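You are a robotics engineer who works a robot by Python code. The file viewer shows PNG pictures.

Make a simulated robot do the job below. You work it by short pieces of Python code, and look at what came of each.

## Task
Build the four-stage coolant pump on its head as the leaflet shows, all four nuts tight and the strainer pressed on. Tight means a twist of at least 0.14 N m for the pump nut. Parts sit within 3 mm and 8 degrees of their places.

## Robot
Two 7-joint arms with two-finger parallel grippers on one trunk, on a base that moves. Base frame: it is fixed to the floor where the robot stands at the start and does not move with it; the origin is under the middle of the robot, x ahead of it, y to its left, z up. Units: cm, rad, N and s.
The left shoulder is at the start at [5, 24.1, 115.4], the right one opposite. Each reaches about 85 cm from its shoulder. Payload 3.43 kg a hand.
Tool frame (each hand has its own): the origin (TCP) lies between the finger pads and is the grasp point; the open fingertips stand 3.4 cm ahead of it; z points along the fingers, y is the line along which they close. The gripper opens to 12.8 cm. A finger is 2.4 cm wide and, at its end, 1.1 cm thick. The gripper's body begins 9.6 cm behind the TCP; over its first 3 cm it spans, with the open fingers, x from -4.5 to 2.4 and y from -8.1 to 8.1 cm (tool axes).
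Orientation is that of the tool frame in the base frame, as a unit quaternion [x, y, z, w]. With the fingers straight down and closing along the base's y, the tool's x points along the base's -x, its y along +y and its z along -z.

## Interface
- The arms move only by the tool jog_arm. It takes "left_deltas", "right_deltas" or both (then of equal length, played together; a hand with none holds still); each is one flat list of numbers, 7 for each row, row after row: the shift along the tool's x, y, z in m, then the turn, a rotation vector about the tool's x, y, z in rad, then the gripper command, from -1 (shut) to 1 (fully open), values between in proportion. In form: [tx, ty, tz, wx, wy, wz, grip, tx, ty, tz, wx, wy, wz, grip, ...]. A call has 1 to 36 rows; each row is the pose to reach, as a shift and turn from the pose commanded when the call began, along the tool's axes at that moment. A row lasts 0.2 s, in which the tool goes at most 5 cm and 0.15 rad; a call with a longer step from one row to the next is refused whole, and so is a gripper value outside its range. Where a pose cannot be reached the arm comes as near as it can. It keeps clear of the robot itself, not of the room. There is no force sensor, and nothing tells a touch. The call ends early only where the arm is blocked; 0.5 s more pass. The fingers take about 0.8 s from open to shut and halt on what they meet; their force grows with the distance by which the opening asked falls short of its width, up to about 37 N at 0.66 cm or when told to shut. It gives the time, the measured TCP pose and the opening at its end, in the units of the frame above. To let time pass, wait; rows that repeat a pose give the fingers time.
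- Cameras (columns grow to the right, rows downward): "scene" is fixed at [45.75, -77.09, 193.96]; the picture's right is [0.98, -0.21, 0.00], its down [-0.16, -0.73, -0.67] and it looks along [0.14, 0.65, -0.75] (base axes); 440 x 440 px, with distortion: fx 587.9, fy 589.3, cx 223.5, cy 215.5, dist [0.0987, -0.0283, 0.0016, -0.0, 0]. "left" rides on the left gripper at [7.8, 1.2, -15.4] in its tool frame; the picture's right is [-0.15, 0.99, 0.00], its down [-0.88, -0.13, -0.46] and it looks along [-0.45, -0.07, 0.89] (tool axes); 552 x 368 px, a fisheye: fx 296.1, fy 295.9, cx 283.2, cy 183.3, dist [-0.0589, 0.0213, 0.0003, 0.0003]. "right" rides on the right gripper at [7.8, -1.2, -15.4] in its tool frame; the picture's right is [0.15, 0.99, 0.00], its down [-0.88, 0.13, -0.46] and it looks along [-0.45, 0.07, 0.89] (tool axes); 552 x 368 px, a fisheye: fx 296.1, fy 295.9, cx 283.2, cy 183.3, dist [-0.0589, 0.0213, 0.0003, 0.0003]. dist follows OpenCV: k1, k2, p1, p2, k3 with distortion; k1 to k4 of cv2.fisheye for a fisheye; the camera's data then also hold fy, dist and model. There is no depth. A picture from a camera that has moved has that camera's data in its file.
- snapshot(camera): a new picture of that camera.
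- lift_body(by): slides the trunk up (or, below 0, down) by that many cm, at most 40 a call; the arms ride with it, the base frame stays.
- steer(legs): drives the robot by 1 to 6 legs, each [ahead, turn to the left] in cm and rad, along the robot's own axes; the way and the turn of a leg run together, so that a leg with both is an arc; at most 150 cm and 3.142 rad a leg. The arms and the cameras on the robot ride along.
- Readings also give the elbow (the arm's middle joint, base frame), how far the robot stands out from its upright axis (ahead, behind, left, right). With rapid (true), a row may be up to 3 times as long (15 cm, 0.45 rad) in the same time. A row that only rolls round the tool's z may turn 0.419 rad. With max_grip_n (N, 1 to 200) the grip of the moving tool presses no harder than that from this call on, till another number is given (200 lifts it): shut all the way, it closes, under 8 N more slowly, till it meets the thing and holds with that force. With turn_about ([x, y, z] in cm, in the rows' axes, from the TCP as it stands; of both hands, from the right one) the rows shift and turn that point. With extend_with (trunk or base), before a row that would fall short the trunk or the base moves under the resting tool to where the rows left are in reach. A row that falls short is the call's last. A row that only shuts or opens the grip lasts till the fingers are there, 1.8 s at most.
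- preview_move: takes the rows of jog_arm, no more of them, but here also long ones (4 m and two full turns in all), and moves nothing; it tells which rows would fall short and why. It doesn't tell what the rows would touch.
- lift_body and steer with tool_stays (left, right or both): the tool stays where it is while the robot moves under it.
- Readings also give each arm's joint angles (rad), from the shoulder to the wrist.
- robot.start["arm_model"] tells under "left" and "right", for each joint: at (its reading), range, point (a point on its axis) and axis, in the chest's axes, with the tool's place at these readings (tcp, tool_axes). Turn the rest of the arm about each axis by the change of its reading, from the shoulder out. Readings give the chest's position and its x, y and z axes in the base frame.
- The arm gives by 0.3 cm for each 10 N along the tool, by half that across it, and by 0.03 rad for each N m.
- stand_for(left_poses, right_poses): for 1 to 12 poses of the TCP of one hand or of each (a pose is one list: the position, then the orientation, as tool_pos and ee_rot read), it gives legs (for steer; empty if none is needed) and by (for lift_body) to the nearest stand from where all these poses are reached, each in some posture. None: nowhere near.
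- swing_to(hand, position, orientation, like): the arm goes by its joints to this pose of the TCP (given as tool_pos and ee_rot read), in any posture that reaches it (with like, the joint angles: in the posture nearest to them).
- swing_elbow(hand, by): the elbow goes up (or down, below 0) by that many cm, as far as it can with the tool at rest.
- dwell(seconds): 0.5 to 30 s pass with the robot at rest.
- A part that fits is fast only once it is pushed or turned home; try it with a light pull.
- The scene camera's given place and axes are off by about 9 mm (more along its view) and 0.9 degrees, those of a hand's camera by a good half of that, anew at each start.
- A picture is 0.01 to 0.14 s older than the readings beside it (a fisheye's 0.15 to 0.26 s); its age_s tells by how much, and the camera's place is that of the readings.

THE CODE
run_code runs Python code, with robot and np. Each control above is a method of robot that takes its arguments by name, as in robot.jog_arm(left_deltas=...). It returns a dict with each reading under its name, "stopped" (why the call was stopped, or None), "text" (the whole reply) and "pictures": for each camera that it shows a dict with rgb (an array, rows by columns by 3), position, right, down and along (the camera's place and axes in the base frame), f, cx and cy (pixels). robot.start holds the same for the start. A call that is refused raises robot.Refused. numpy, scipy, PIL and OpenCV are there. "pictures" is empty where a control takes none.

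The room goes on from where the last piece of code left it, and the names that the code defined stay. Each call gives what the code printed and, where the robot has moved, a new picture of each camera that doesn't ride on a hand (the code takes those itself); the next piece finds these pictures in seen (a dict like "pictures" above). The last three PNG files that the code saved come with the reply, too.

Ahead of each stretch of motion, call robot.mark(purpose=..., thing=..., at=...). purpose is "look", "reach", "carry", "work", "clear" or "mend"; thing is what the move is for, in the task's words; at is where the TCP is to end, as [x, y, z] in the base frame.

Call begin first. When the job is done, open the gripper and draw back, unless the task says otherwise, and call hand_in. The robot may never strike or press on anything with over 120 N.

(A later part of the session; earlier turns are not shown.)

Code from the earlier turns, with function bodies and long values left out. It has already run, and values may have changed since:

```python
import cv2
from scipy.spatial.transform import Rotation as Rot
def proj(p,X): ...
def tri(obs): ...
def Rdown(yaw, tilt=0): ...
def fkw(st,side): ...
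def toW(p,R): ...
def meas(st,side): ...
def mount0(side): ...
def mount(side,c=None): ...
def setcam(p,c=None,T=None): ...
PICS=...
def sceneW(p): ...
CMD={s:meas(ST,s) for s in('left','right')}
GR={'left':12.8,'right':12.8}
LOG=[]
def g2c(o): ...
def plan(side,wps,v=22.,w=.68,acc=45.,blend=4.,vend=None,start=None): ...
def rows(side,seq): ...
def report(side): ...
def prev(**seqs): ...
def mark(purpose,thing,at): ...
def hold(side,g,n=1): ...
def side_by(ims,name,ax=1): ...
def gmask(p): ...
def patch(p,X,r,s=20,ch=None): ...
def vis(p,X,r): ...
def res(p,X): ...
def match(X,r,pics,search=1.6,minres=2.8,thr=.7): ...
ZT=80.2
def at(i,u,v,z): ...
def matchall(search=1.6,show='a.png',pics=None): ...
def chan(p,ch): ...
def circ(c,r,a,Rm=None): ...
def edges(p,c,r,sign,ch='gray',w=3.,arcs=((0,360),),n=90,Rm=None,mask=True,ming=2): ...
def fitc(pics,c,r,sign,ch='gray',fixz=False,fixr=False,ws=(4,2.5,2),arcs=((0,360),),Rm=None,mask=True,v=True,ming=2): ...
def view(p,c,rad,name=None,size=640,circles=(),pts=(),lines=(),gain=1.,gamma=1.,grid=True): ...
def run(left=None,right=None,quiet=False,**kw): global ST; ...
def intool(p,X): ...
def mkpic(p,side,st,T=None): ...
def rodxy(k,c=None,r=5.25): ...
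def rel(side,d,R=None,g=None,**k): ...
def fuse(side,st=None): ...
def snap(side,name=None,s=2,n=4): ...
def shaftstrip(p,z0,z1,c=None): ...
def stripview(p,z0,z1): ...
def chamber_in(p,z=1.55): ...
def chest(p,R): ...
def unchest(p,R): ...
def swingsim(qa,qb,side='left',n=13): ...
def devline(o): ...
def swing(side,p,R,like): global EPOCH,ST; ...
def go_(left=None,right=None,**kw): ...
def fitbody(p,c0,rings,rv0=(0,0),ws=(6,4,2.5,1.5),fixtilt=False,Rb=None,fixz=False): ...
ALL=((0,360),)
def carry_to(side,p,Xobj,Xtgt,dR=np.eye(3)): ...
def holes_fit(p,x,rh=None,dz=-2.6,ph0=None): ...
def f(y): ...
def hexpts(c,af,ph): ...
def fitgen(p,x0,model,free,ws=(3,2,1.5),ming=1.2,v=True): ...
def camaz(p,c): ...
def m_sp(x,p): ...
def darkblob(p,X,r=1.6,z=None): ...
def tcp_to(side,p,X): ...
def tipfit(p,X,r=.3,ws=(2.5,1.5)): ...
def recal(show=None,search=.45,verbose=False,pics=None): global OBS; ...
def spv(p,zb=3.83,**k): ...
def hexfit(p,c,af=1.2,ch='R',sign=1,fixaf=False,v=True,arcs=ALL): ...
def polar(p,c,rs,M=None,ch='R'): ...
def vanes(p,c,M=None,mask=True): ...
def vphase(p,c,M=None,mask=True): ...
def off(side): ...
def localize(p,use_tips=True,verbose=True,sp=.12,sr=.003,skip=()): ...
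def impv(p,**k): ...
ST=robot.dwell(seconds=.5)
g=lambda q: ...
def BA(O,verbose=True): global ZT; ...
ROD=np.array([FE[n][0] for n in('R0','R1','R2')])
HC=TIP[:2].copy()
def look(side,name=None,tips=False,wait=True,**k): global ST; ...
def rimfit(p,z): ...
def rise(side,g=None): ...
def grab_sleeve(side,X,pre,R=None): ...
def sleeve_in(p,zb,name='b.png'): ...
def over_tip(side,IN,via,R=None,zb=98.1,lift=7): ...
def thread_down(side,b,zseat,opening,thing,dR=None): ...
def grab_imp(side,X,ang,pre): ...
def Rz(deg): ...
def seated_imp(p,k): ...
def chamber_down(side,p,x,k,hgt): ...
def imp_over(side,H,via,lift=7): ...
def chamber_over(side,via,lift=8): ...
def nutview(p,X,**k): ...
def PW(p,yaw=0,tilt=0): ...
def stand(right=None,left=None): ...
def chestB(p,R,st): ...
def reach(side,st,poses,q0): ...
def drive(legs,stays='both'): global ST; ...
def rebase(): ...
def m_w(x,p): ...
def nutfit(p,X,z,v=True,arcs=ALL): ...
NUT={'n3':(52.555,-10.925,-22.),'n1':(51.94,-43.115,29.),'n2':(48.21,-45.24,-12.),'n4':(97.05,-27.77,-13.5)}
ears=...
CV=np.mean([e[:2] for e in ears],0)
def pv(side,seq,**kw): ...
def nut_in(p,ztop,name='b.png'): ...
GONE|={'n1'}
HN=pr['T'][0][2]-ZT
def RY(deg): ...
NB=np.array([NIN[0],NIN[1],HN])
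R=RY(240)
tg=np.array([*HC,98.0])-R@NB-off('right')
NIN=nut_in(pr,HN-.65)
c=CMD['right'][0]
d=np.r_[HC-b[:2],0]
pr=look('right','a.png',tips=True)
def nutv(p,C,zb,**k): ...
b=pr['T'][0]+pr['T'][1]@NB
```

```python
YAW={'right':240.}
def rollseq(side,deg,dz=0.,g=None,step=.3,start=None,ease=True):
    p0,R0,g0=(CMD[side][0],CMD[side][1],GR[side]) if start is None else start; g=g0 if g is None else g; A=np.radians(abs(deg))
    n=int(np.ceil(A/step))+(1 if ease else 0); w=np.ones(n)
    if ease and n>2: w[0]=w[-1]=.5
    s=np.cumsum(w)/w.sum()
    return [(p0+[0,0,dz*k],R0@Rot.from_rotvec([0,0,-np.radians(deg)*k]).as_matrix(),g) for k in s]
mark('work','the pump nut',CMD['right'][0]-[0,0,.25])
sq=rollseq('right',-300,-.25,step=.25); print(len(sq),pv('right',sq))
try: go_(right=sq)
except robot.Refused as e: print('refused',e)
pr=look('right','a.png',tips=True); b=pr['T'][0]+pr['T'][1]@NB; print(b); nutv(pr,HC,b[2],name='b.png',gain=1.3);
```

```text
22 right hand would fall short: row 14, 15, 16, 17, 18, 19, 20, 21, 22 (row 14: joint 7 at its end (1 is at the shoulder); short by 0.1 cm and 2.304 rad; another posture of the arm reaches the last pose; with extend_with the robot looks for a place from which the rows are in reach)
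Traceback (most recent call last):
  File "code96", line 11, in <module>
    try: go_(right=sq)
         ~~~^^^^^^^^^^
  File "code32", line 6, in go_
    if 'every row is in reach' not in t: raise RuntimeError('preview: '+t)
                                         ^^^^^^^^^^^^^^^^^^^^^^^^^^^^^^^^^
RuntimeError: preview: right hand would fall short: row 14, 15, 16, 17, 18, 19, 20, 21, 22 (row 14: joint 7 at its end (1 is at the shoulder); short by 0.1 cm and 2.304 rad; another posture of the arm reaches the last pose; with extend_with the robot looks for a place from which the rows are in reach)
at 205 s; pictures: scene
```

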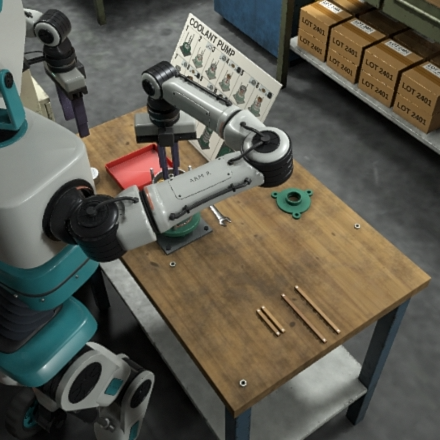

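```python
def rows(side,seq):
    p0,R0=CMD[side]; out=[]; pv_=np.zeros(3)
    for p,R,g in seq:
        v=Rot.from_matrix(R0.T@R).as_rotvec(); n=np.linalg.norm(v)
        if n>1e-6: v=min((v+k*2*np.pi*v/n for k in(0,-1,1)),key=lambda w:np.linalg.norm(w-pv_))
        pv_=v; out+=list(R0.T@(p-p0)/100)+list(v)+[g2c(g)]
    return [float(x) for x in out]
sq=rollseq('right',-300,-.25,step=.25); print(len(sq),pv('right',sq))
try: go_(right=sq)
except robot.Refused as e: print('refused',e)
pr=look('right','a.png',tips=True); b=pr['T'][0]+pr['T'][1]@NB; print(b); nutv(pr,HC,b[2],name='b.png',gain=1.3);
```

```text
22 every row is in reach
right: at [ 59.82  -1.01 100.66] err [ 0.17 -0.04 -0.05] rot [-0.08 -3.89 -4.56] mrad open 1.22 q [ 2.18  0.55 -2.05  2.05  1.98 -1.24  2.7 ] chest z 118.32
loc 73 [-0.01  0.05  0.04 -0.86 -1.73  0.28] n 6 {'k6': [1.1, 0.2], 'R1': [0.0, -0.1]}
[59.77 -0.92 97.16]
at 210 s; pictures: scene, a.png, b.png
```

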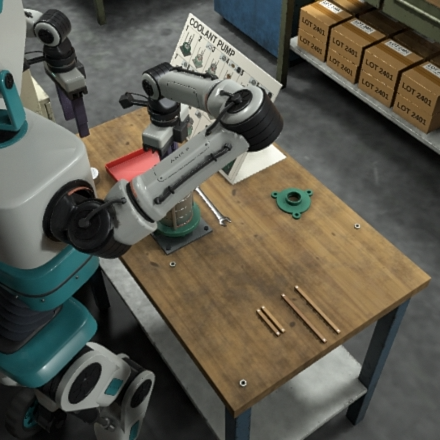

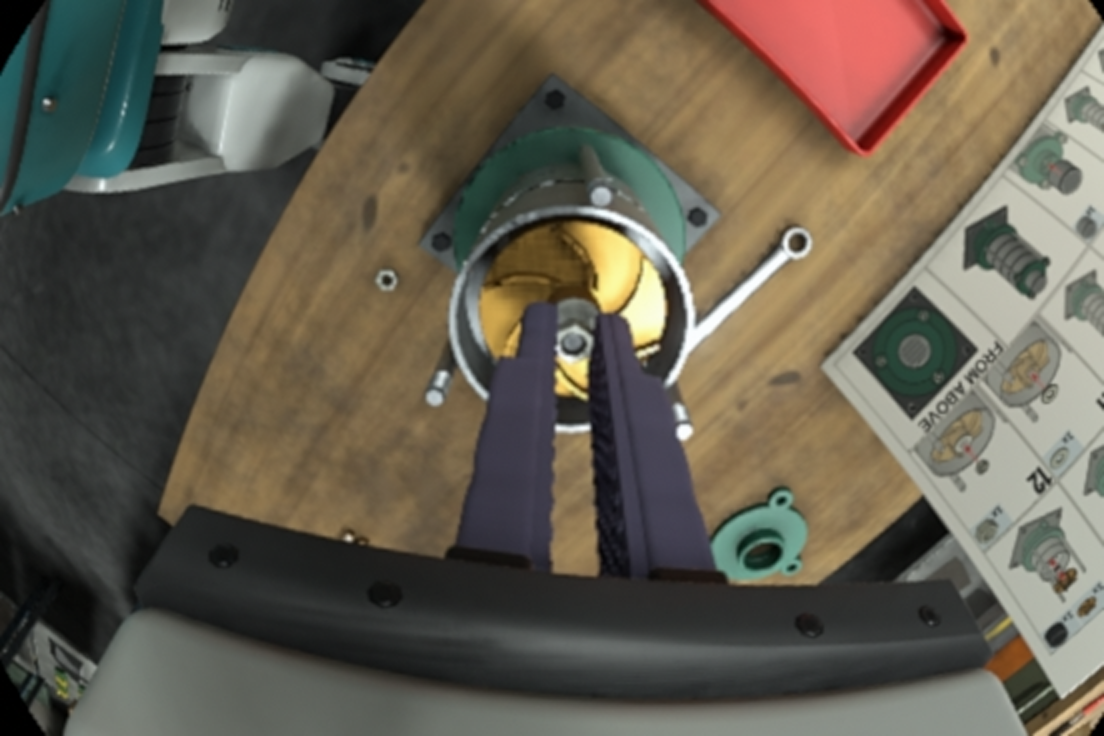

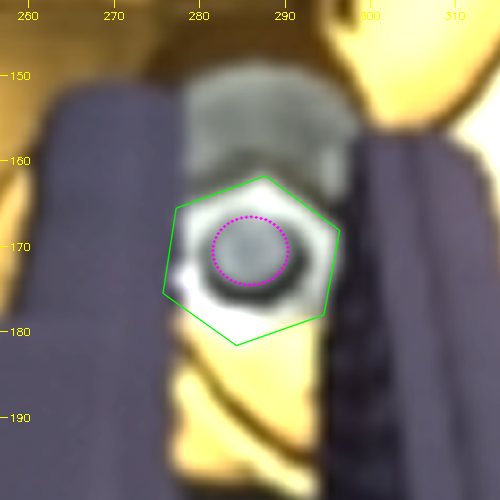

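```python
go_(right=hold('right',2.2))
p1=look('right',wait=False,tips=True); 
def nut_z(p,C,z0,name=None,v=True):
    """height of the nut's top from where its outline crosses the known axis"""
    hx=hexfit(p,[C[0],C[1],z0],af=1.3,ch='blue',sign=-1,v=False); o=p['position']; d=np.array(hx[:3])-o; d2=d[:2]; s=(np.array(C)-o[:2])@d2/(d2@d2); X=o+s*d
    if v: print('nut top z %.2f'%X[2],'lateral',np.round(X[:2]-C,2),'af %.2f corner %.1f'%(hx[3]*s,hx[4]))
    return X[2],hx[4]
nut_z(pr,HC,97.8); nut_z(p1,HC,97.8); a_=nutv(p1,HC,b[2],gain=1.)
go_(right=rollseq('right',300,0,step=.4))
p2=look('right','a.png',tips=True); nut_z(p2,HC,97.8); side_by([a_,nutv(p2,HC,b[2],gain=1.5)],'b.png'); print(p2['T'][0])
```

```text
right: at [ 59.8   -0.99 100.67] err [ 0.15 -0.03 -0.04] rot [ 0.72 -5.37  1.54] mrad open 2.21 q [ 2.18  0.55 -2.05  2.05  1.98 -1.24  2.7 ] chest z 118.32
loc 74 [-0.02  0.04  0.1   0.21 -2.18 -0.24] n 7 {'k6': [0.9, 0.1], 'R0': [-2.0, 0.6], 'R1': [0.0, -0.2]}
nut top z 97.78 lateral [0.03 0.03] af 1.25 corner -0.8
nut top z 97.61 lateral [0.01 0.01] af 1.27 corner -1.2
right: at [ 59.73  -0.98 100.61] err [ 0.08 -0.02 -0.1 ] rot [ 2.63 -6.69 -0.44] mrad open 2.21 q [ 1.79  0.64 -1.61  2.05  1.76 -1.57 -2.43] chest z 118.1
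loc 75 [-0.02  0.12  0.05 -2.5  -1.71 -1.19] n 8 {'k6': [0.8, -1.1], 'R0': [-0.0, -0.2], 'R1': [-0.1, -0.0]}
nut top z 97.46 lateral [ 0.03 -0.01] af 1.29 corner -0.6
[ 59.71  -0.91 100.65]
at 215 s; pictures: scene, a.png, b.png
```

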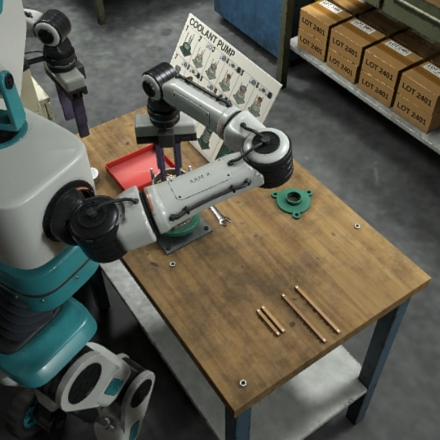

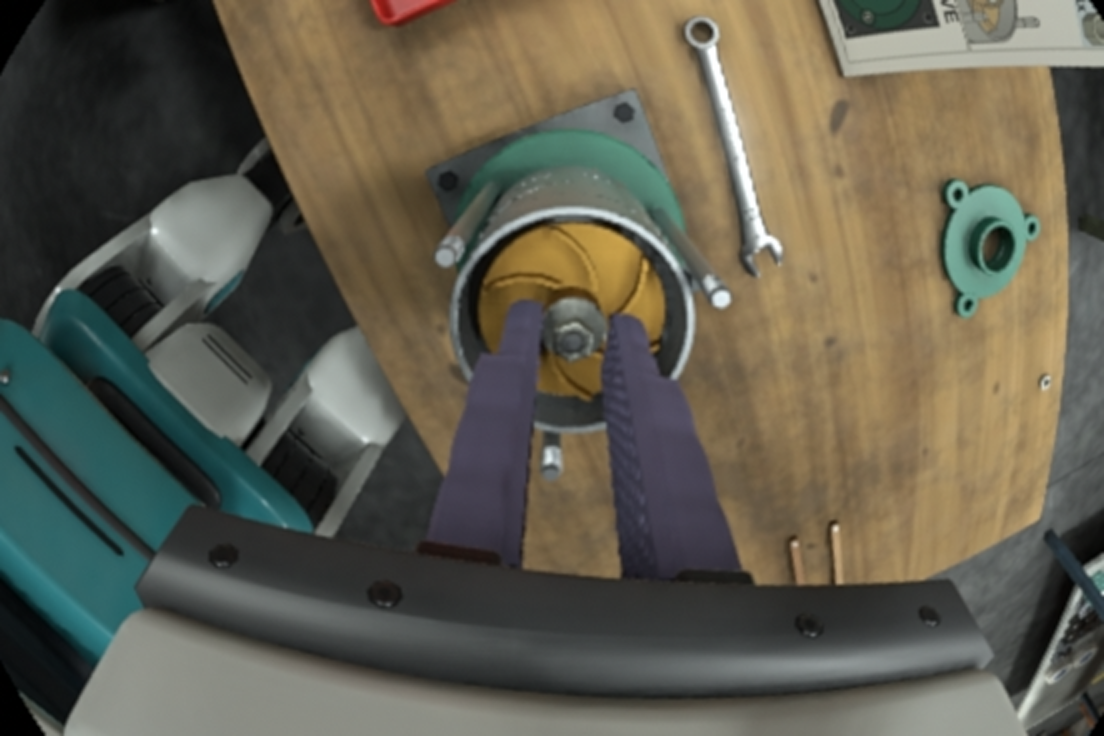

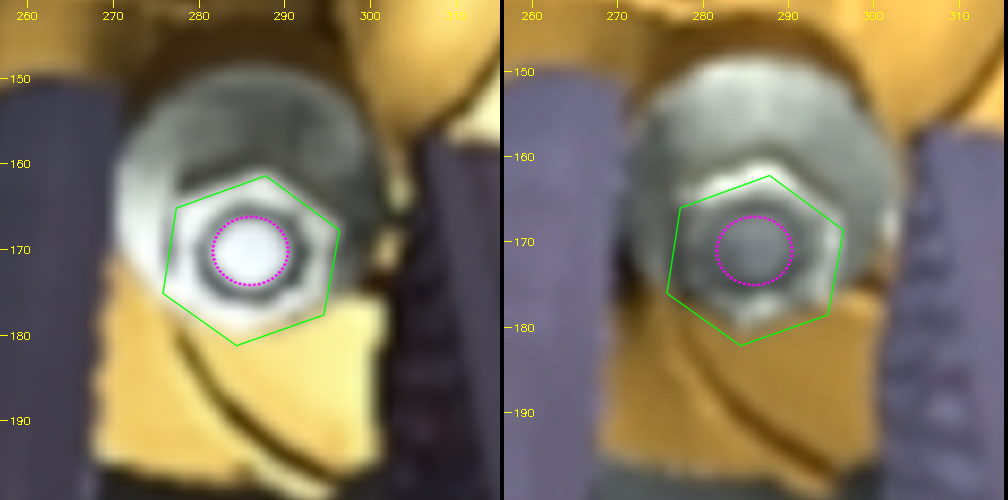

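```python
def stroke(side,pre=.1,adv=.1,deg=300,step=.3,force=None):
    kw={} if force is None else dict(max_grip_n=force)
    s0=hold(side,0); s1=rollseq(side,-deg,0,g=0,step=step); n=len(s1)
    s1=[(p-[0,0,pre*min(1,(k+1)/2)+adv*(k+1)/n],R,g) for k,(p,R,g) in enumerate(s1)]
    go_(**{side:s0+s1},**kw)
go_(right=rel('right',(0.02,0,-.22),v=2))
stroke('right',pre=.12,adv=.1,step=.25)
pr=look('right','a.png',tips=True); print(pr['T'][0]); z,_=nut_z(pr,HC,97.45); a_=nutv(pr,HC,z-.62)
go_(right=hold('right',2.2))
p1=look('right',wait=False,tips=True); print(p1['T'][0]); z,_=nut_z(p1,HC,97.45); side_by([a_,nutv(p1,HC,z-.62)],'b.png');
```

```text
right: at [ 59.67  -1.07 100.35] err [ 0.   -0.11 -0.14] rot [ 1.78 -5.44 -6.09] mrad open 2.21 q [ 1.79  0.64 -1.62  2.05  1.76 -1.56 -2.43] chest z 118.09
right: at [ 59.71  -1.03 100.28] err [ 0.05 -0.07  0.01] rot [-2.94 -3.7  -5.14] mrad open 1.23 q [ 2.15  0.56 -2.02  2.05  1.96 -1.26  2.72] chest z 118.11
loc 76 [ 0.01  0.08  0.06 -0.49 -2.74  0.3 ] n 6 {'k6': [1.4, 0.4], 'R1': [-0.0, -0.1]}
[ 59.74  -0.94 100.29]
nut top z 97.48 lateral [0.02 0.02] af 1.26 corner -3.2
right: at [ 59.8   -1.04 100.16] err [ 0.13 -0.07 -0.11] rot [-3.36 -2.22 -7.16] mrad open 2.2 q [ 2.15  0.56 -2.03  2.05  1.96 -1.26  2.72] chest z 118.11
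loc 77 [-0.01  0.05  0.05 -0.39 -3.44 -1.36] n 7 {'k6': [1.0, 0.2], 'R0': [-0.6, 1.4], 'R1': [0.1, -0.2]}
[ 59.76  -0.97 100.23]
nut top z 97.53 lateral [0. 0.] af 1.29 corner -4.7
at 222 s; pictures: scene, a.png, b.png
```

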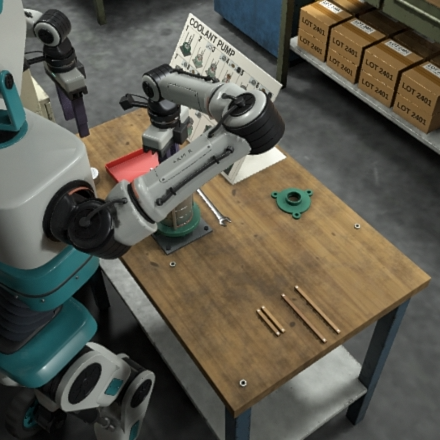

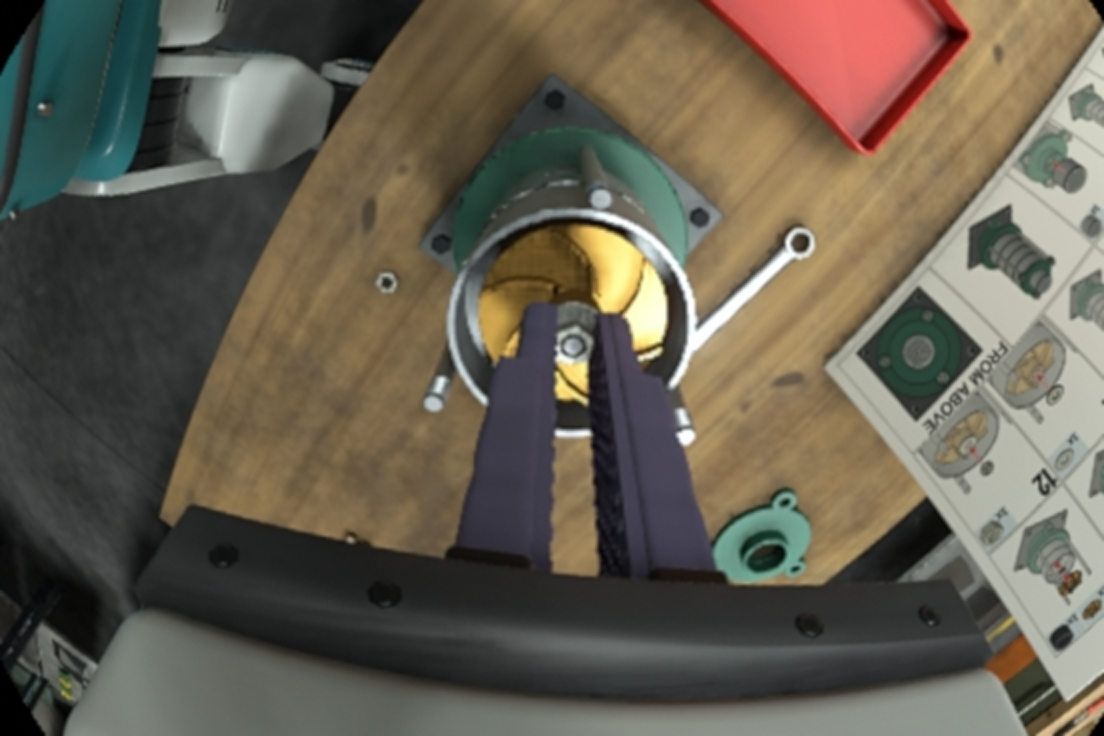

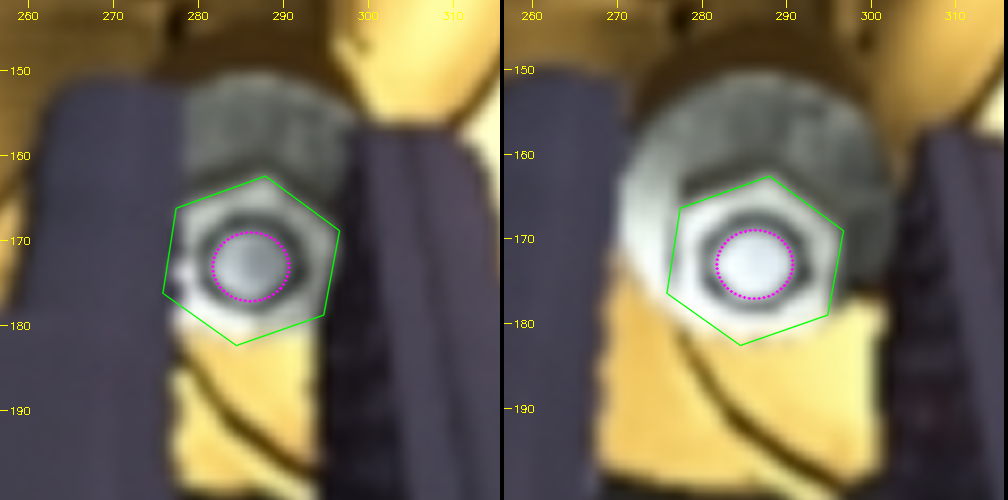

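```python
def m_wash(x,p):
    a=camaz(p,x); return [(x[:3],x[3],0,'br',((a-70,a+70),) if p['id']!=68 else ALL)]
xw=fitgen([PICS[i] for i in(68,74,75,77)],[*HC,96.55,1.17],m_wash,[0,1,2,3],ws=(2,1.5))
def tipoff(p,C=HC,zt=97.57,z0=97.4,v=True):
    """how far the nut's top lies below the stud's tip, from one picture"""
    x=fitc([p],[*C,zt],.3,0,'gray',fixz=True,fixr=True,ws=(1.5,1.),mask=False,ming=1,v=False); z,a=nut_z(p,x[:2],z0,v=False)
    if v: print(p['id'],'tip at',np.round(x[:2]-C,2),'nut top below tip %.2f corner %.1f'%(zt-z,a))
    return zt-z,a
for i in(73,74,75,76,77): tipoff(PICS[i])
# nut height from the bench pictures
for n,ids in(('n3',(55,54,57,64,27,41,38,44)),):
    print(tri([(PICS[i],proj(PICS[i],nutfit(PICS[i],NUT[n],ZT+.62,v=False)[:3])[0]) for i in ids])[0],ZT)
view(PICS[55],[*NUT['n3'][:2],ZT+.3],1.5,'a.png',gain=1.6,lines=[hexpts([*NUT['n3'][:2],ZT+z],1.3,np.radians(-22)) for z in(0,.65)]);
```

```text
fit [59.838, -0.897, 96.359, 1.168] n [35] med 0.18
73 tip at [-0.01  0.02] nut top below tip -0.26 corner -1.0
74 tip at [ 0.02 -0.02] nut top below tip 0.03 corner -1.2
75 tip at [-0.06 -0.09] nut top below tip 0.35 corner -1.1
76 tip at [-0. -0.] nut top below tip 0.09 corner -3.3
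77 tip at [-0.   -0.01] nut top below tip 0.05 corner -4.9
[ 52.57 -10.93  80.53] 79.94855180805061
at 222 s; pictures: a.png
```

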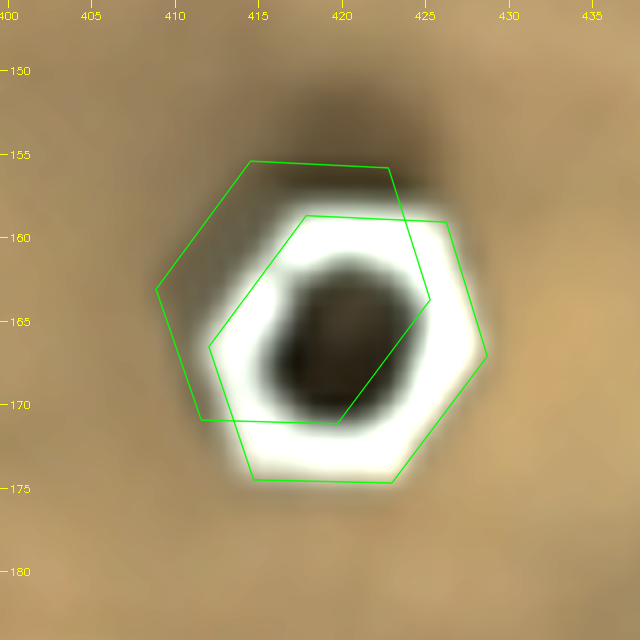

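```python
def cycle(side,up=0.,pre=0.,adv=.104,deg=300,back=300,shift=(0,0),step=.36):
    """wind back open, close, turn clockwise"""
    s0=rollseq(side,back,0,step=.41); n=len(s0); s0=[(p+np.array([shift[0],shift[1],up])*(k+1)/n,R,g) for k,(p,R,g) in enumerate(s0)]
    s1=[(s0[-1][0],s0[-1][1],0.)]; s2=rollseq(side,-deg,0,g=0,step=step,start=s1[0]); n=len(s2)
    s2=[(p-[0,0,pre*min(1,(k+1)/2)+adv*deg/300*(k+1)/n],R,g) for k,(p,R,g) in enumerate(s2)]
    go_(**{side:s0+s1+s2})
def release_look(side,C,zt,z0,name='b.png'):
    go_(**{side:hold(side,2.2)},quiet=True)
    p=look(side,wait=False,tips=False,verbose=False); z,a=nut_z(p,C,z0); print('tcp',p['T'][0]); tipoff(p,C,zt,z0); nutv(p,C,z-.62,zt=zt,name=name); return p,z,a
cycle('right',up=.12,pre=.03,shift=(.01,.04))
p,z,a=release_look('right',HC,97.57,97.35)
```

```text
right: at [ 59.74  -0.92 100.21] err [ 0.06  0.   -0.04] rot [ 4.59 -0.22 -4.56] mrad open 1.21 q [ 2.14  0.57 -2.02  2.05  1.95 -1.26  2.72] chest z 118.33
nut top z 97.64 lateral [-0.01 -0.01] af 1.41 corner 0.4
tcp [ 59.83  -0.93 100.26]
78 tip at [ 0.04 -0.  ] nut top below tip -0.01 corner 0.6
at 230 s; pictures: scene, b.png
```

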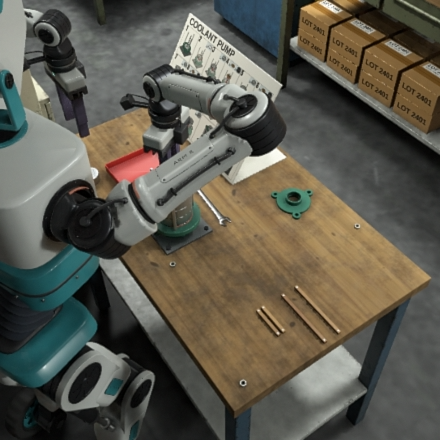

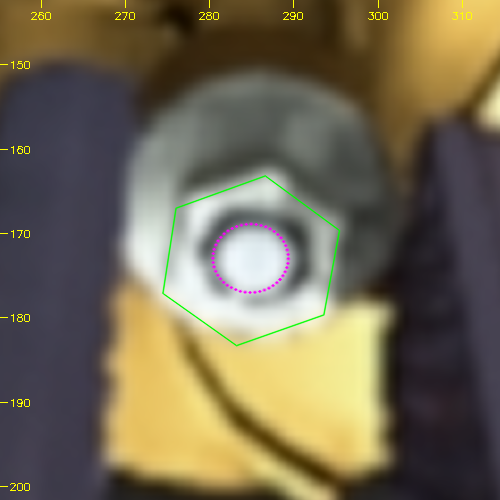

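```python
def profile(p,C,zt,name=None):
    """picture resampled on the tip's plane, with the camera side up; scale in height along the axis"""
    e=np.r_[np.array(C)-p['position'][:2],0]; D=np.linalg.norm(e); e/=D; l=np.array([-e[1],e[0],0]); s=np.arange(-1.8,1.2,.01); ls=np.arange(-1.3,1.3,.01)
    X=np.r_[C,zt]+s[:,None,None]*e+ls[None,:,None]*l; uv=proj(p,X.reshape(-1,3)).reshape(len(s),-1,2).astype(np.float32)
    im=cv2.resize(cv2.remap(p['rgb'],uv[...,0],uv[...,1],cv2.INTER_CUBIC),None,fx=1.6,fy=1.6)
    for k in np.arange(-1.6,1.2,.2):
        y=int((k+1.8)*160); cv2.line(im,(0,y),(12,y),(255,255,0),1); cv2.line(im,(200,y),(216,y),(255,0,0),1); cv2.putText(im,f'{k:.1f}',(14,y+4),0,.35,(255,255,0),1)
    return im
def tipc(p,C,zt): return fitc([p],[*C,zt],.3,0,'gray',fixz=True,fixr=True,ws=(1.5,1.),mask=False,ming=1,v=False)[:2]
side_by([profile(PICS[i],tipc(PICS[i],HC,97.57),97.57) for i in(74,77,78)],'a.png');
```

```text
at 230 s; pictures: a.png
```

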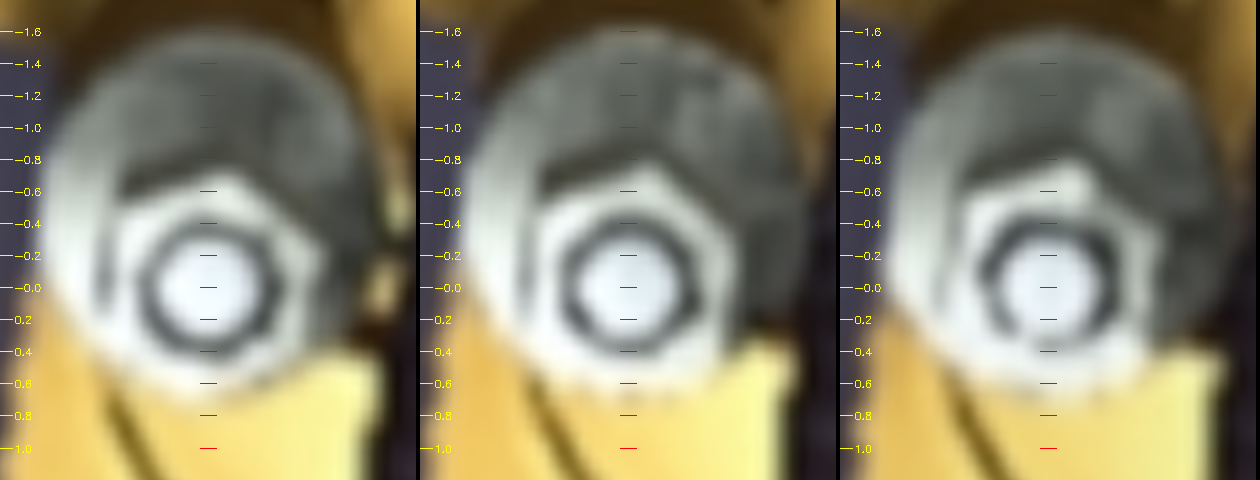

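```python
def release_look(side,C,zt,ref=(),name='b.png'):
    go_(**{side:hold(side,2.2)},quiet=True)
    p=look(side,wait=False,tips=False,verbose=False); print('id',p['id'],'tcp',p['T'][0])
    side_by([profile(q,tipc(q,C,zt),zt) for q in [PICS[i] for i in ref]+[p]],name); return p
cycle('right',up=.05,pre=.02,shift=(-.02,0))
p=release_look('right',HC,97.57,(77,78))
```

```text
right: at [ 59.7   -0.96 100.1 ] err [ 0.04 -0.04 -0.08] rot [ 2.52  2.2  -6.39] mrad open 1.21 q [ 2.12  0.57 -2.01  2.05  1.94 -1.26  2.72] chest z 118.44
id 79 tcp [ 59.8   -0.98 100.16]
at 238 s; pictures: scene, b.png
```

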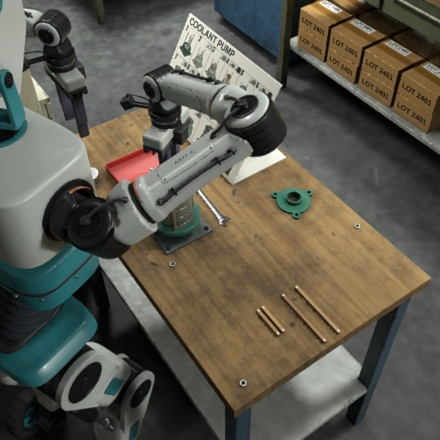

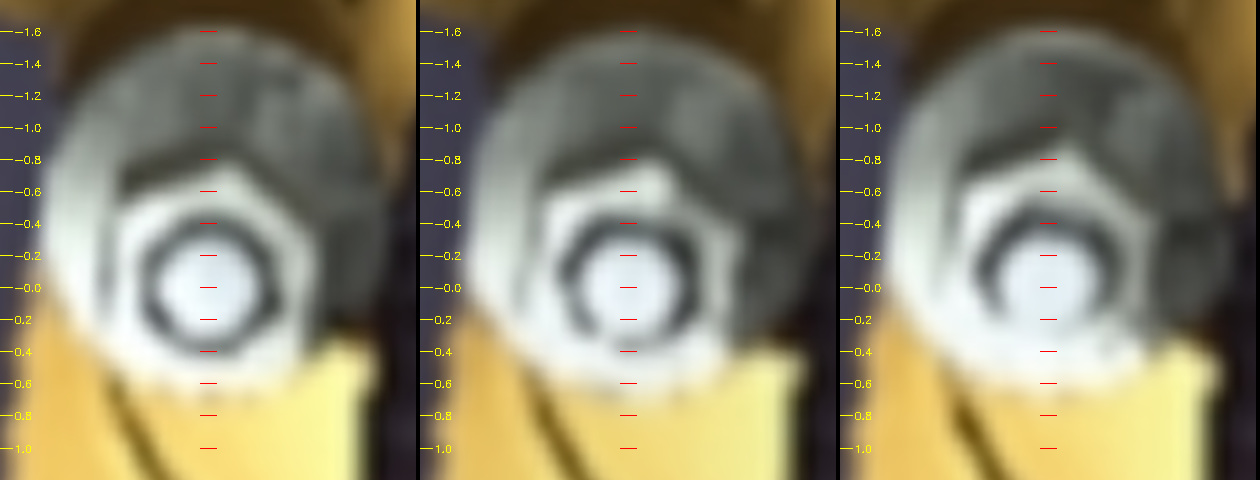

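```python
def feel(side,up=0.,back=300,shift=(0,0),nseg=6,seg=50,adv=.0174,wind=True):
    if wind:
        s0=rollseq(side,back,0,step=.41); n=len(s0); s0=[(p+np.array([shift[0],shift[1],up])*(k+1)/n,R,g) for k,(p,R,g) in enumerate(s0)]
        go_(**{side:s0+[(s0[-1][0],s0[-1][1],0.)]},max_grip_n=200,quiet=True)
    base=ST[side+'_opening']; print('base',base)
    for k in range(nseg):
        go_(**{side:rollseq(side,-seg,-adv,g=0,step=.3,ease=False)},quiet=True)
        m=meas(ST,side); lag=Rot.from_matrix(m[1]@CMD[side][1].T).as_rotvec()[2]*1000
        print((k+1)*seg,'open',ST[side+'_opening'],'lag %.1f'%lag,'err',m[0]-CMD[side][0])
        if ST[side+'_opening']>base+.06: return (k+1)*seg
    return None
r_=feel('right',up=.08,shift=(-.01,.02)); print(r_)
p=look('right','a.png',tips=False); side_by([profile(q,tipc(q,HC,97.57),97.57) for q in (PICS[79],p)],'b.png');
```

```text
base 1.2
50 open 1.2 lag -2.3 err [ 0.11 -0.02 -0.03]
100 open 1.2 lag -10.0 err [ 0.11  0.   -0.02]
150 open 1.2 lag -0.8 err [ 0.04  0.03 -0.13]
200 open 1.2 lag -4.9 err [ 0.11  0.   -0.05]
250 open 1.2 lag -3.3 err [ 0.1   0.   -0.04]
300 open 1.2 lag -3.4 err [ 0.13  0.   -0.02]
None
loc 80 [ 0.01  0.    0.06 -0.07 -1.17  1.16] n 5 {'k6': [0.7, 0.2]}
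at 249 s; pictures: scene, a.png, b.png
```

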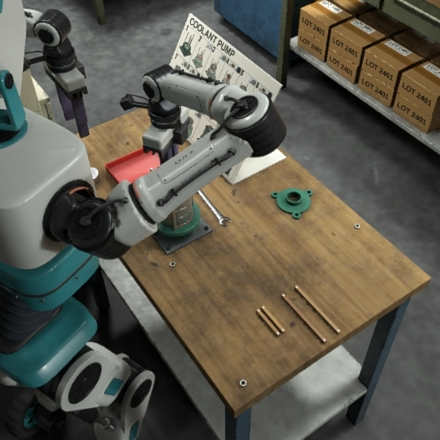

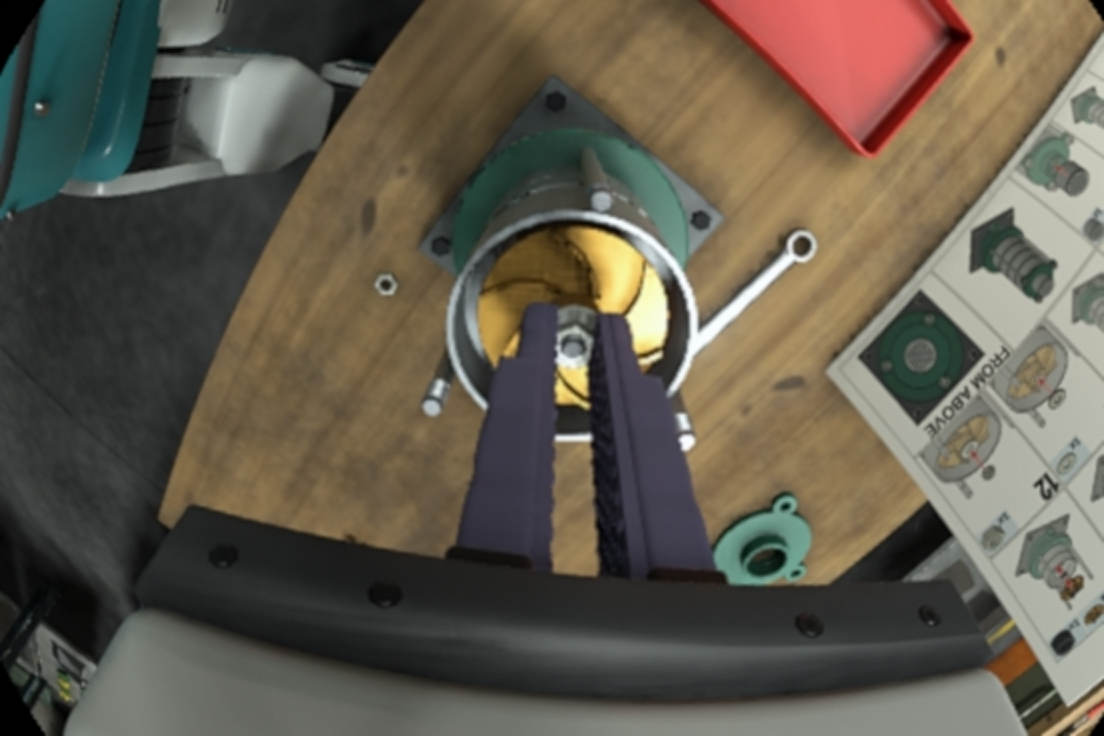

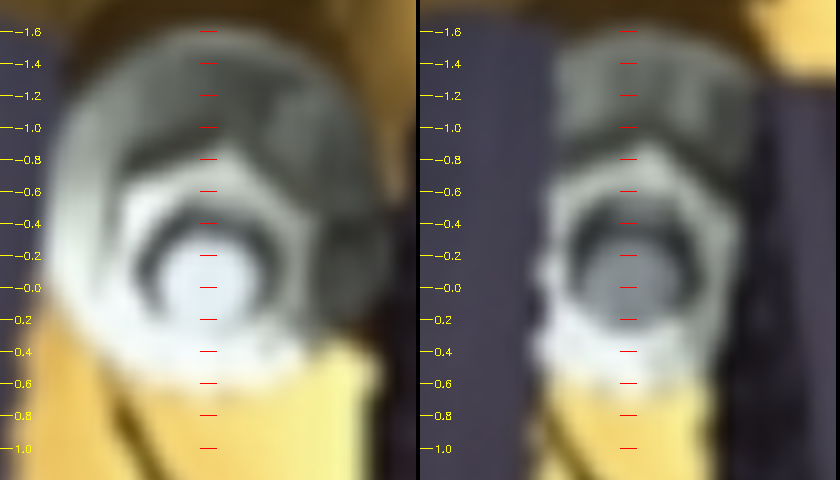

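```python
go_(right=hold('right',2.2),quiet=True)
r_=feel('right',up=.04); print(r_)
p=look('right','a.png',tips=False); print(p['T'][0]); side_by([profile(q,tipc(q,HC,97.57),97.57) for q in (PICS[80],p)],'b.png');
```

```text
base 1.22
50 open 1.22 lag -3.8 err [ 0.02 -0.03 -0.01]
100 open 1.22 lag -4.4 err [ 0.04 -0.02 -0.07]
150 open 1.22 lag -2.7 err [ 0.08 -0.03 -0.06]
200 open 1.22 lag 0.3 err [ 0.19 -0.01 -0.03]
250 open 1.22 lag 2.9 err [ 0.21 -0.06 -0.04]
300 open 1.35 lag 4.8 err [ 0.12 -0.06 -0.09]
300
loc 81 [-0.02  0.04  0.05  0.71 -0.49  0.39] n 5 {'k6': [1.2, 0.2]}
[ 59.74  -0.92 100.07]
at 261 s; pictures: scene, a.png, b.png
```

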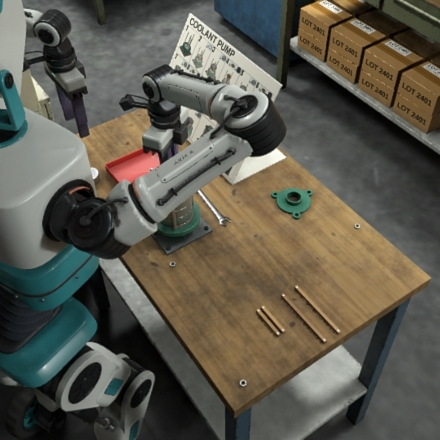

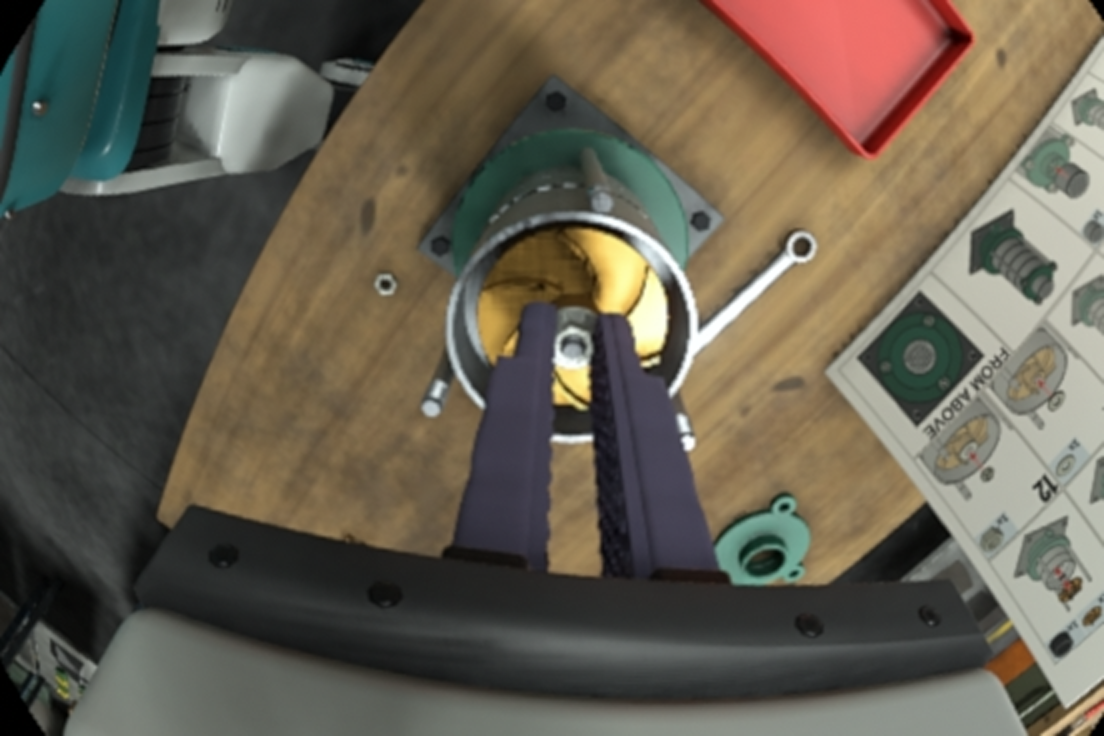

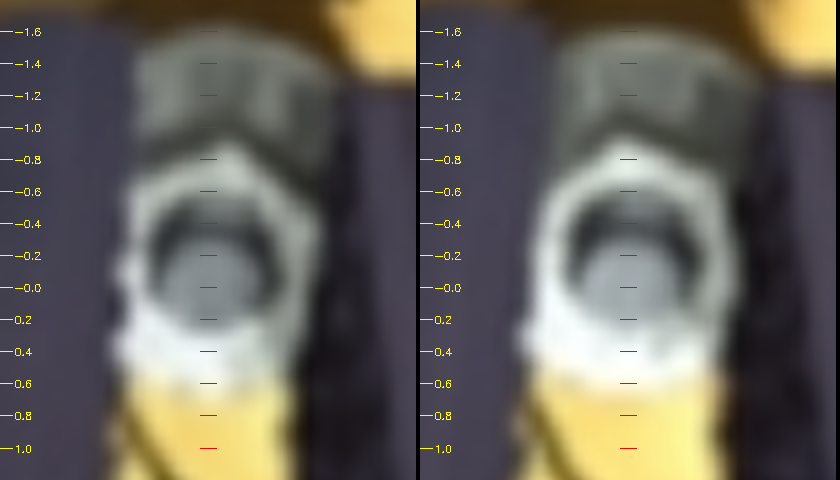

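```python
mark('clear','the pump nut',CMD['right'][0]+[0,0,4])
go_(right=hold('right',2.6),quiet=True)
p=look('right',wait=False); side_by([profile(q,tipc(q,HC,97.57),97.57) for q in (PICS[81],p)],'c.png')
c=CMD['right'][0]; tg=np.array([CV[0],CV[1],89.5])-off('right')
mark('reach','the cover',(CV[0],CV[1],84.5))
go_(right=plan('right',[((c[0],c[1],102.5),None,2.6,12),((c[0],c[1],105),None,2.6),((78,-9.5,103),RY(-15),6),(tg+[0,0,4],RY(-.5),6.2),(tg,None,6.2,12)],blend=3))
pr=look('right','a.png')
ears=[fitc([pr],e[:3],.45,0,'gray',fixz=True,mask=False,ws=(3,2)) for e in ears]
view(pr,[*CV,80.8],7,'b.png',size=800,circles=ears);
```

```text
loc 82 [-0.02  0.04  0.06  0.89 -0.62 -0.56] n 5 {'k6': [1.0, 0.3]}
right: at [ 89.73 -11.87  89.49] err [ 0.17 -0.12 -0.08] rot [ 1.1  -1.46  1.52] mrad open 6.74 q [ 1.61  0.52 -1.91  0.81  1.82 -1.36  0.62] chest z 118.31
loc 83 [ 0.01 -0.05  0.05  0.14 -0.05 -1.53] n 4 {}
circle [94.828, -11.91, 80.8, 0.477] n [90] med 0.09
circle [87.161, -7.253, 80.8, 0.473] n [90] med 0.11
circle [86.966, -16.224, 80.8, 0.498] n [90] med 0.1
at 265 s; pictures: scene, c.png, a.png, b.png
```

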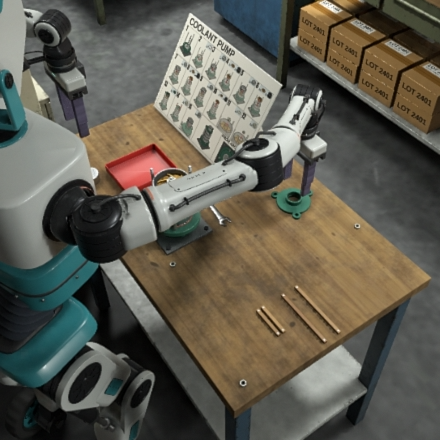

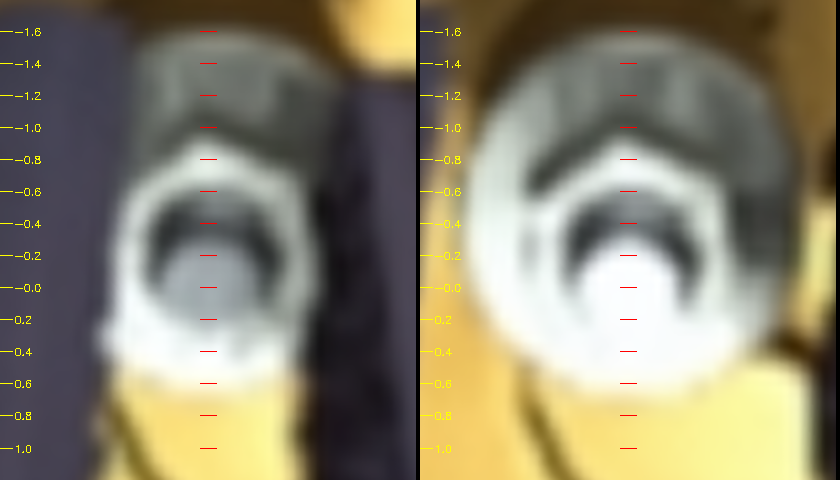

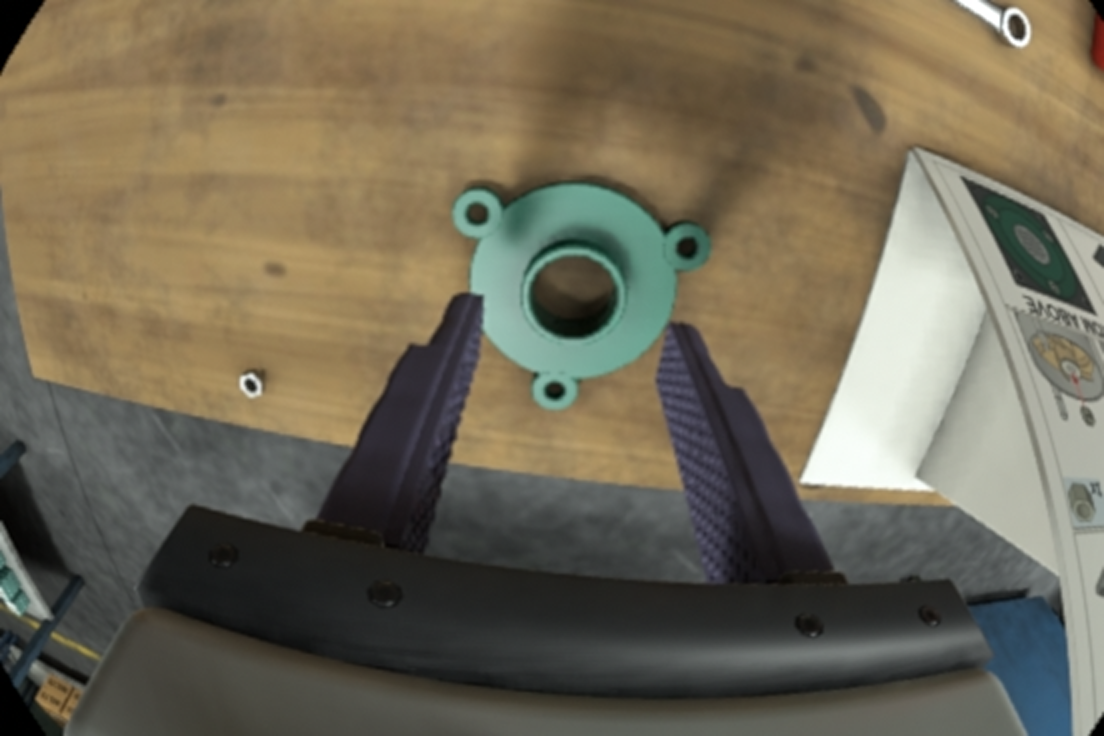

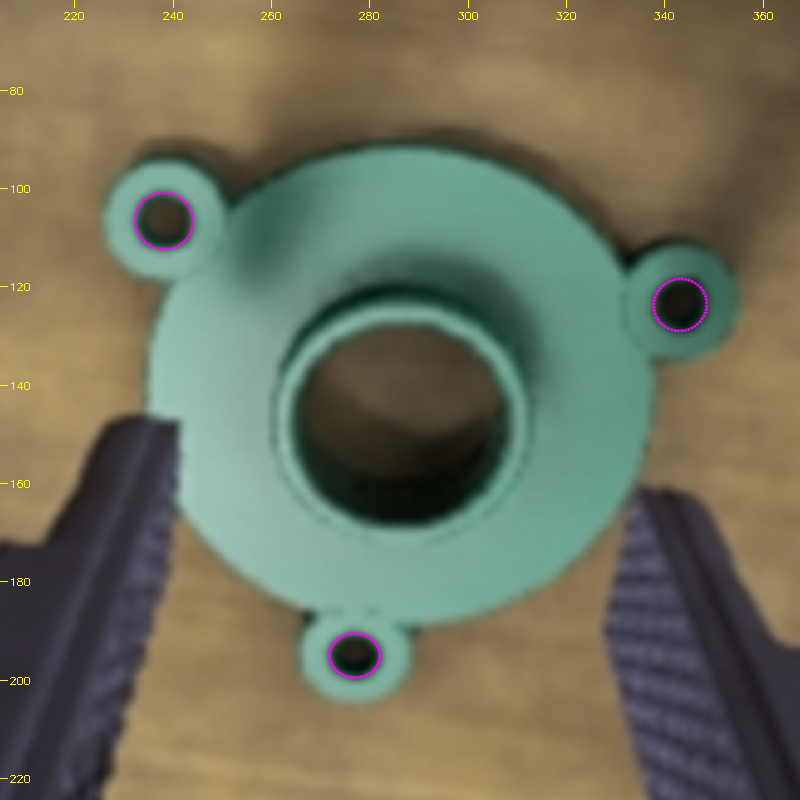

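```python
RR=float(np.linalg.norm(ROD[0,:2]-HC)); RA=np.arctan2(*(ROD[0,:2]-HC)[::-1]); print(RR,np.degrees(RA))
def m_cov(x,p):
    return [(np.r_[x[:2]+RR*np.array([np.cos(x[3]+k*2*np.pi/3),np.sin(x[3]+k*2*np.pi/3)]),x[2]],x[4],1,'gray',ALL) for k in range(3)]
xc=fitgen([pr,PICS[59],PICS[71]],[*CV,80.7,np.radians(-1.2),.47],m_cov,[0,1,2,3,4],ws=(2,1.5))
xc1=fitgen([pr],xc,m_cov,[0,1,3,4],ws=(2,1.5)); print(np.degrees(xc1[3]))
so=fitc([pr,PICS[59],PICS[71]],[xc[0],xc[1],81.8],1.7,1,'gray',ws=(4,2,1.5),mask=False)
print(pr['T'][0])
side_by([view(q,[*xc[:2],81.2],6.5,size=700,circles=[so,[*so[:3],2.0],[*so[:2],xc[2],2.0],[*xc[:3],4.5],[*xc[:2],ZT,4.5]]) for q in(pr,PICS[59])],'a.png');
```

```text
5.2180488558916025 -0.6046726624321098
fit [89.672, -11.78, 80.774, -0.02, 0.465] n [90, 90, 90] med 0.30
fit [89.661, -11.786, 80.774, -0.022, 0.489] n [90, 90, 90] med 0.19
-1.2728367313385365
circle [89.642, -11.803, 82.186, 1.814] n [90, 90, 90] med 0.29
[ 89.71 -11.88  89.57]
at 265 s; pictures: a.png
```

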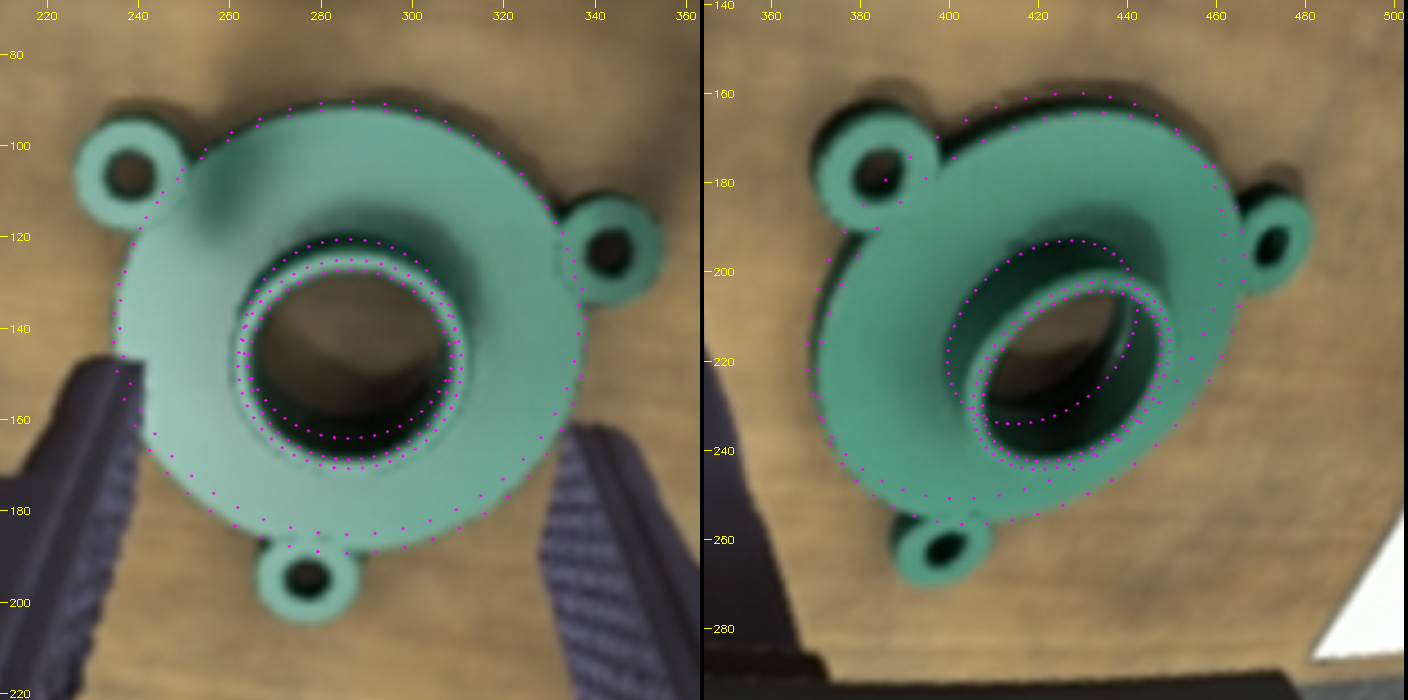

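```python
tg=tcp_to('right',pr,[xc1[0],xc1[1],80.92+3.39])
mark('reach','the cover',tg)
go_(right=plan('right',[(tg+[0,0,2],RY(-.7),5.8),(tg,None,5.6,7)],blend=1))
go_(right=hold('right',0),max_grip_n=35); GONE|={'e1','e2','e3'}
p=look('right',wait=False)
def m_cov2(x,p):
    M=Rot.from_rotvec([0,x[5],0]).as_matrix()
    return [(x[:3]+M@np.r_[RR*np.array([np.cos(x[3]+k*2*np.pi/3),np.sin(x[3]+k*2*np.pi/3)]),0],x[4],0,'green',ALL,M) for k in range(3)]+[(x[:3]+M@[0,0,1.42],1.83,0,'green',((-35,35),(140,220)),M)]
xg=fitgen(p,[p['T'][0][0],p['T'][0][1],80.75,np.radians(-1.3),.48,0],m_cov2,[0,1,2,3,4],ws=(3,2,1.5)); CIN=intool(p,xg); CB=p['T'][0][2]-ZT; print(CIN,np.degrees(xg[3]),CB)
view(p,xg[:3],7,'b.png',size=700,circles=[[*m[0],m[1]] for m in m_cov2(xg,p)]);
```

```text
right: at [ 89.72 -11.75  84.25] err [ 0.2  -0.08 -0.06] rot [-0.43 -0.4   0.92] mrad open 5.65 q [ 1.5   0.48 -1.89  0.74  1.8  -1.29  0.59] chest z 118.31
right: at [ 89.69 -11.78  84.26] err [ 0.17 -0.11 -0.05] rot [-2.31 -1.85  0.32] mrad open 4.35 q [ 1.5   0.48 -1.9   0.74  1.79 -1.29  0.6 ] chest z 118.31
loc 84 [-0.02  0.01  0.01  0.17  0.19  0.09] n 1 {}
fit [89.688, -11.7, 80.626, -0.02, 0.425, 0.0] n [90, 90, 85, 37] med 0.21
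[-0.05  0.04  3.63] -1.1678307600049913 4.30517539449697
at 268 s; pictures: scene, b.png
```

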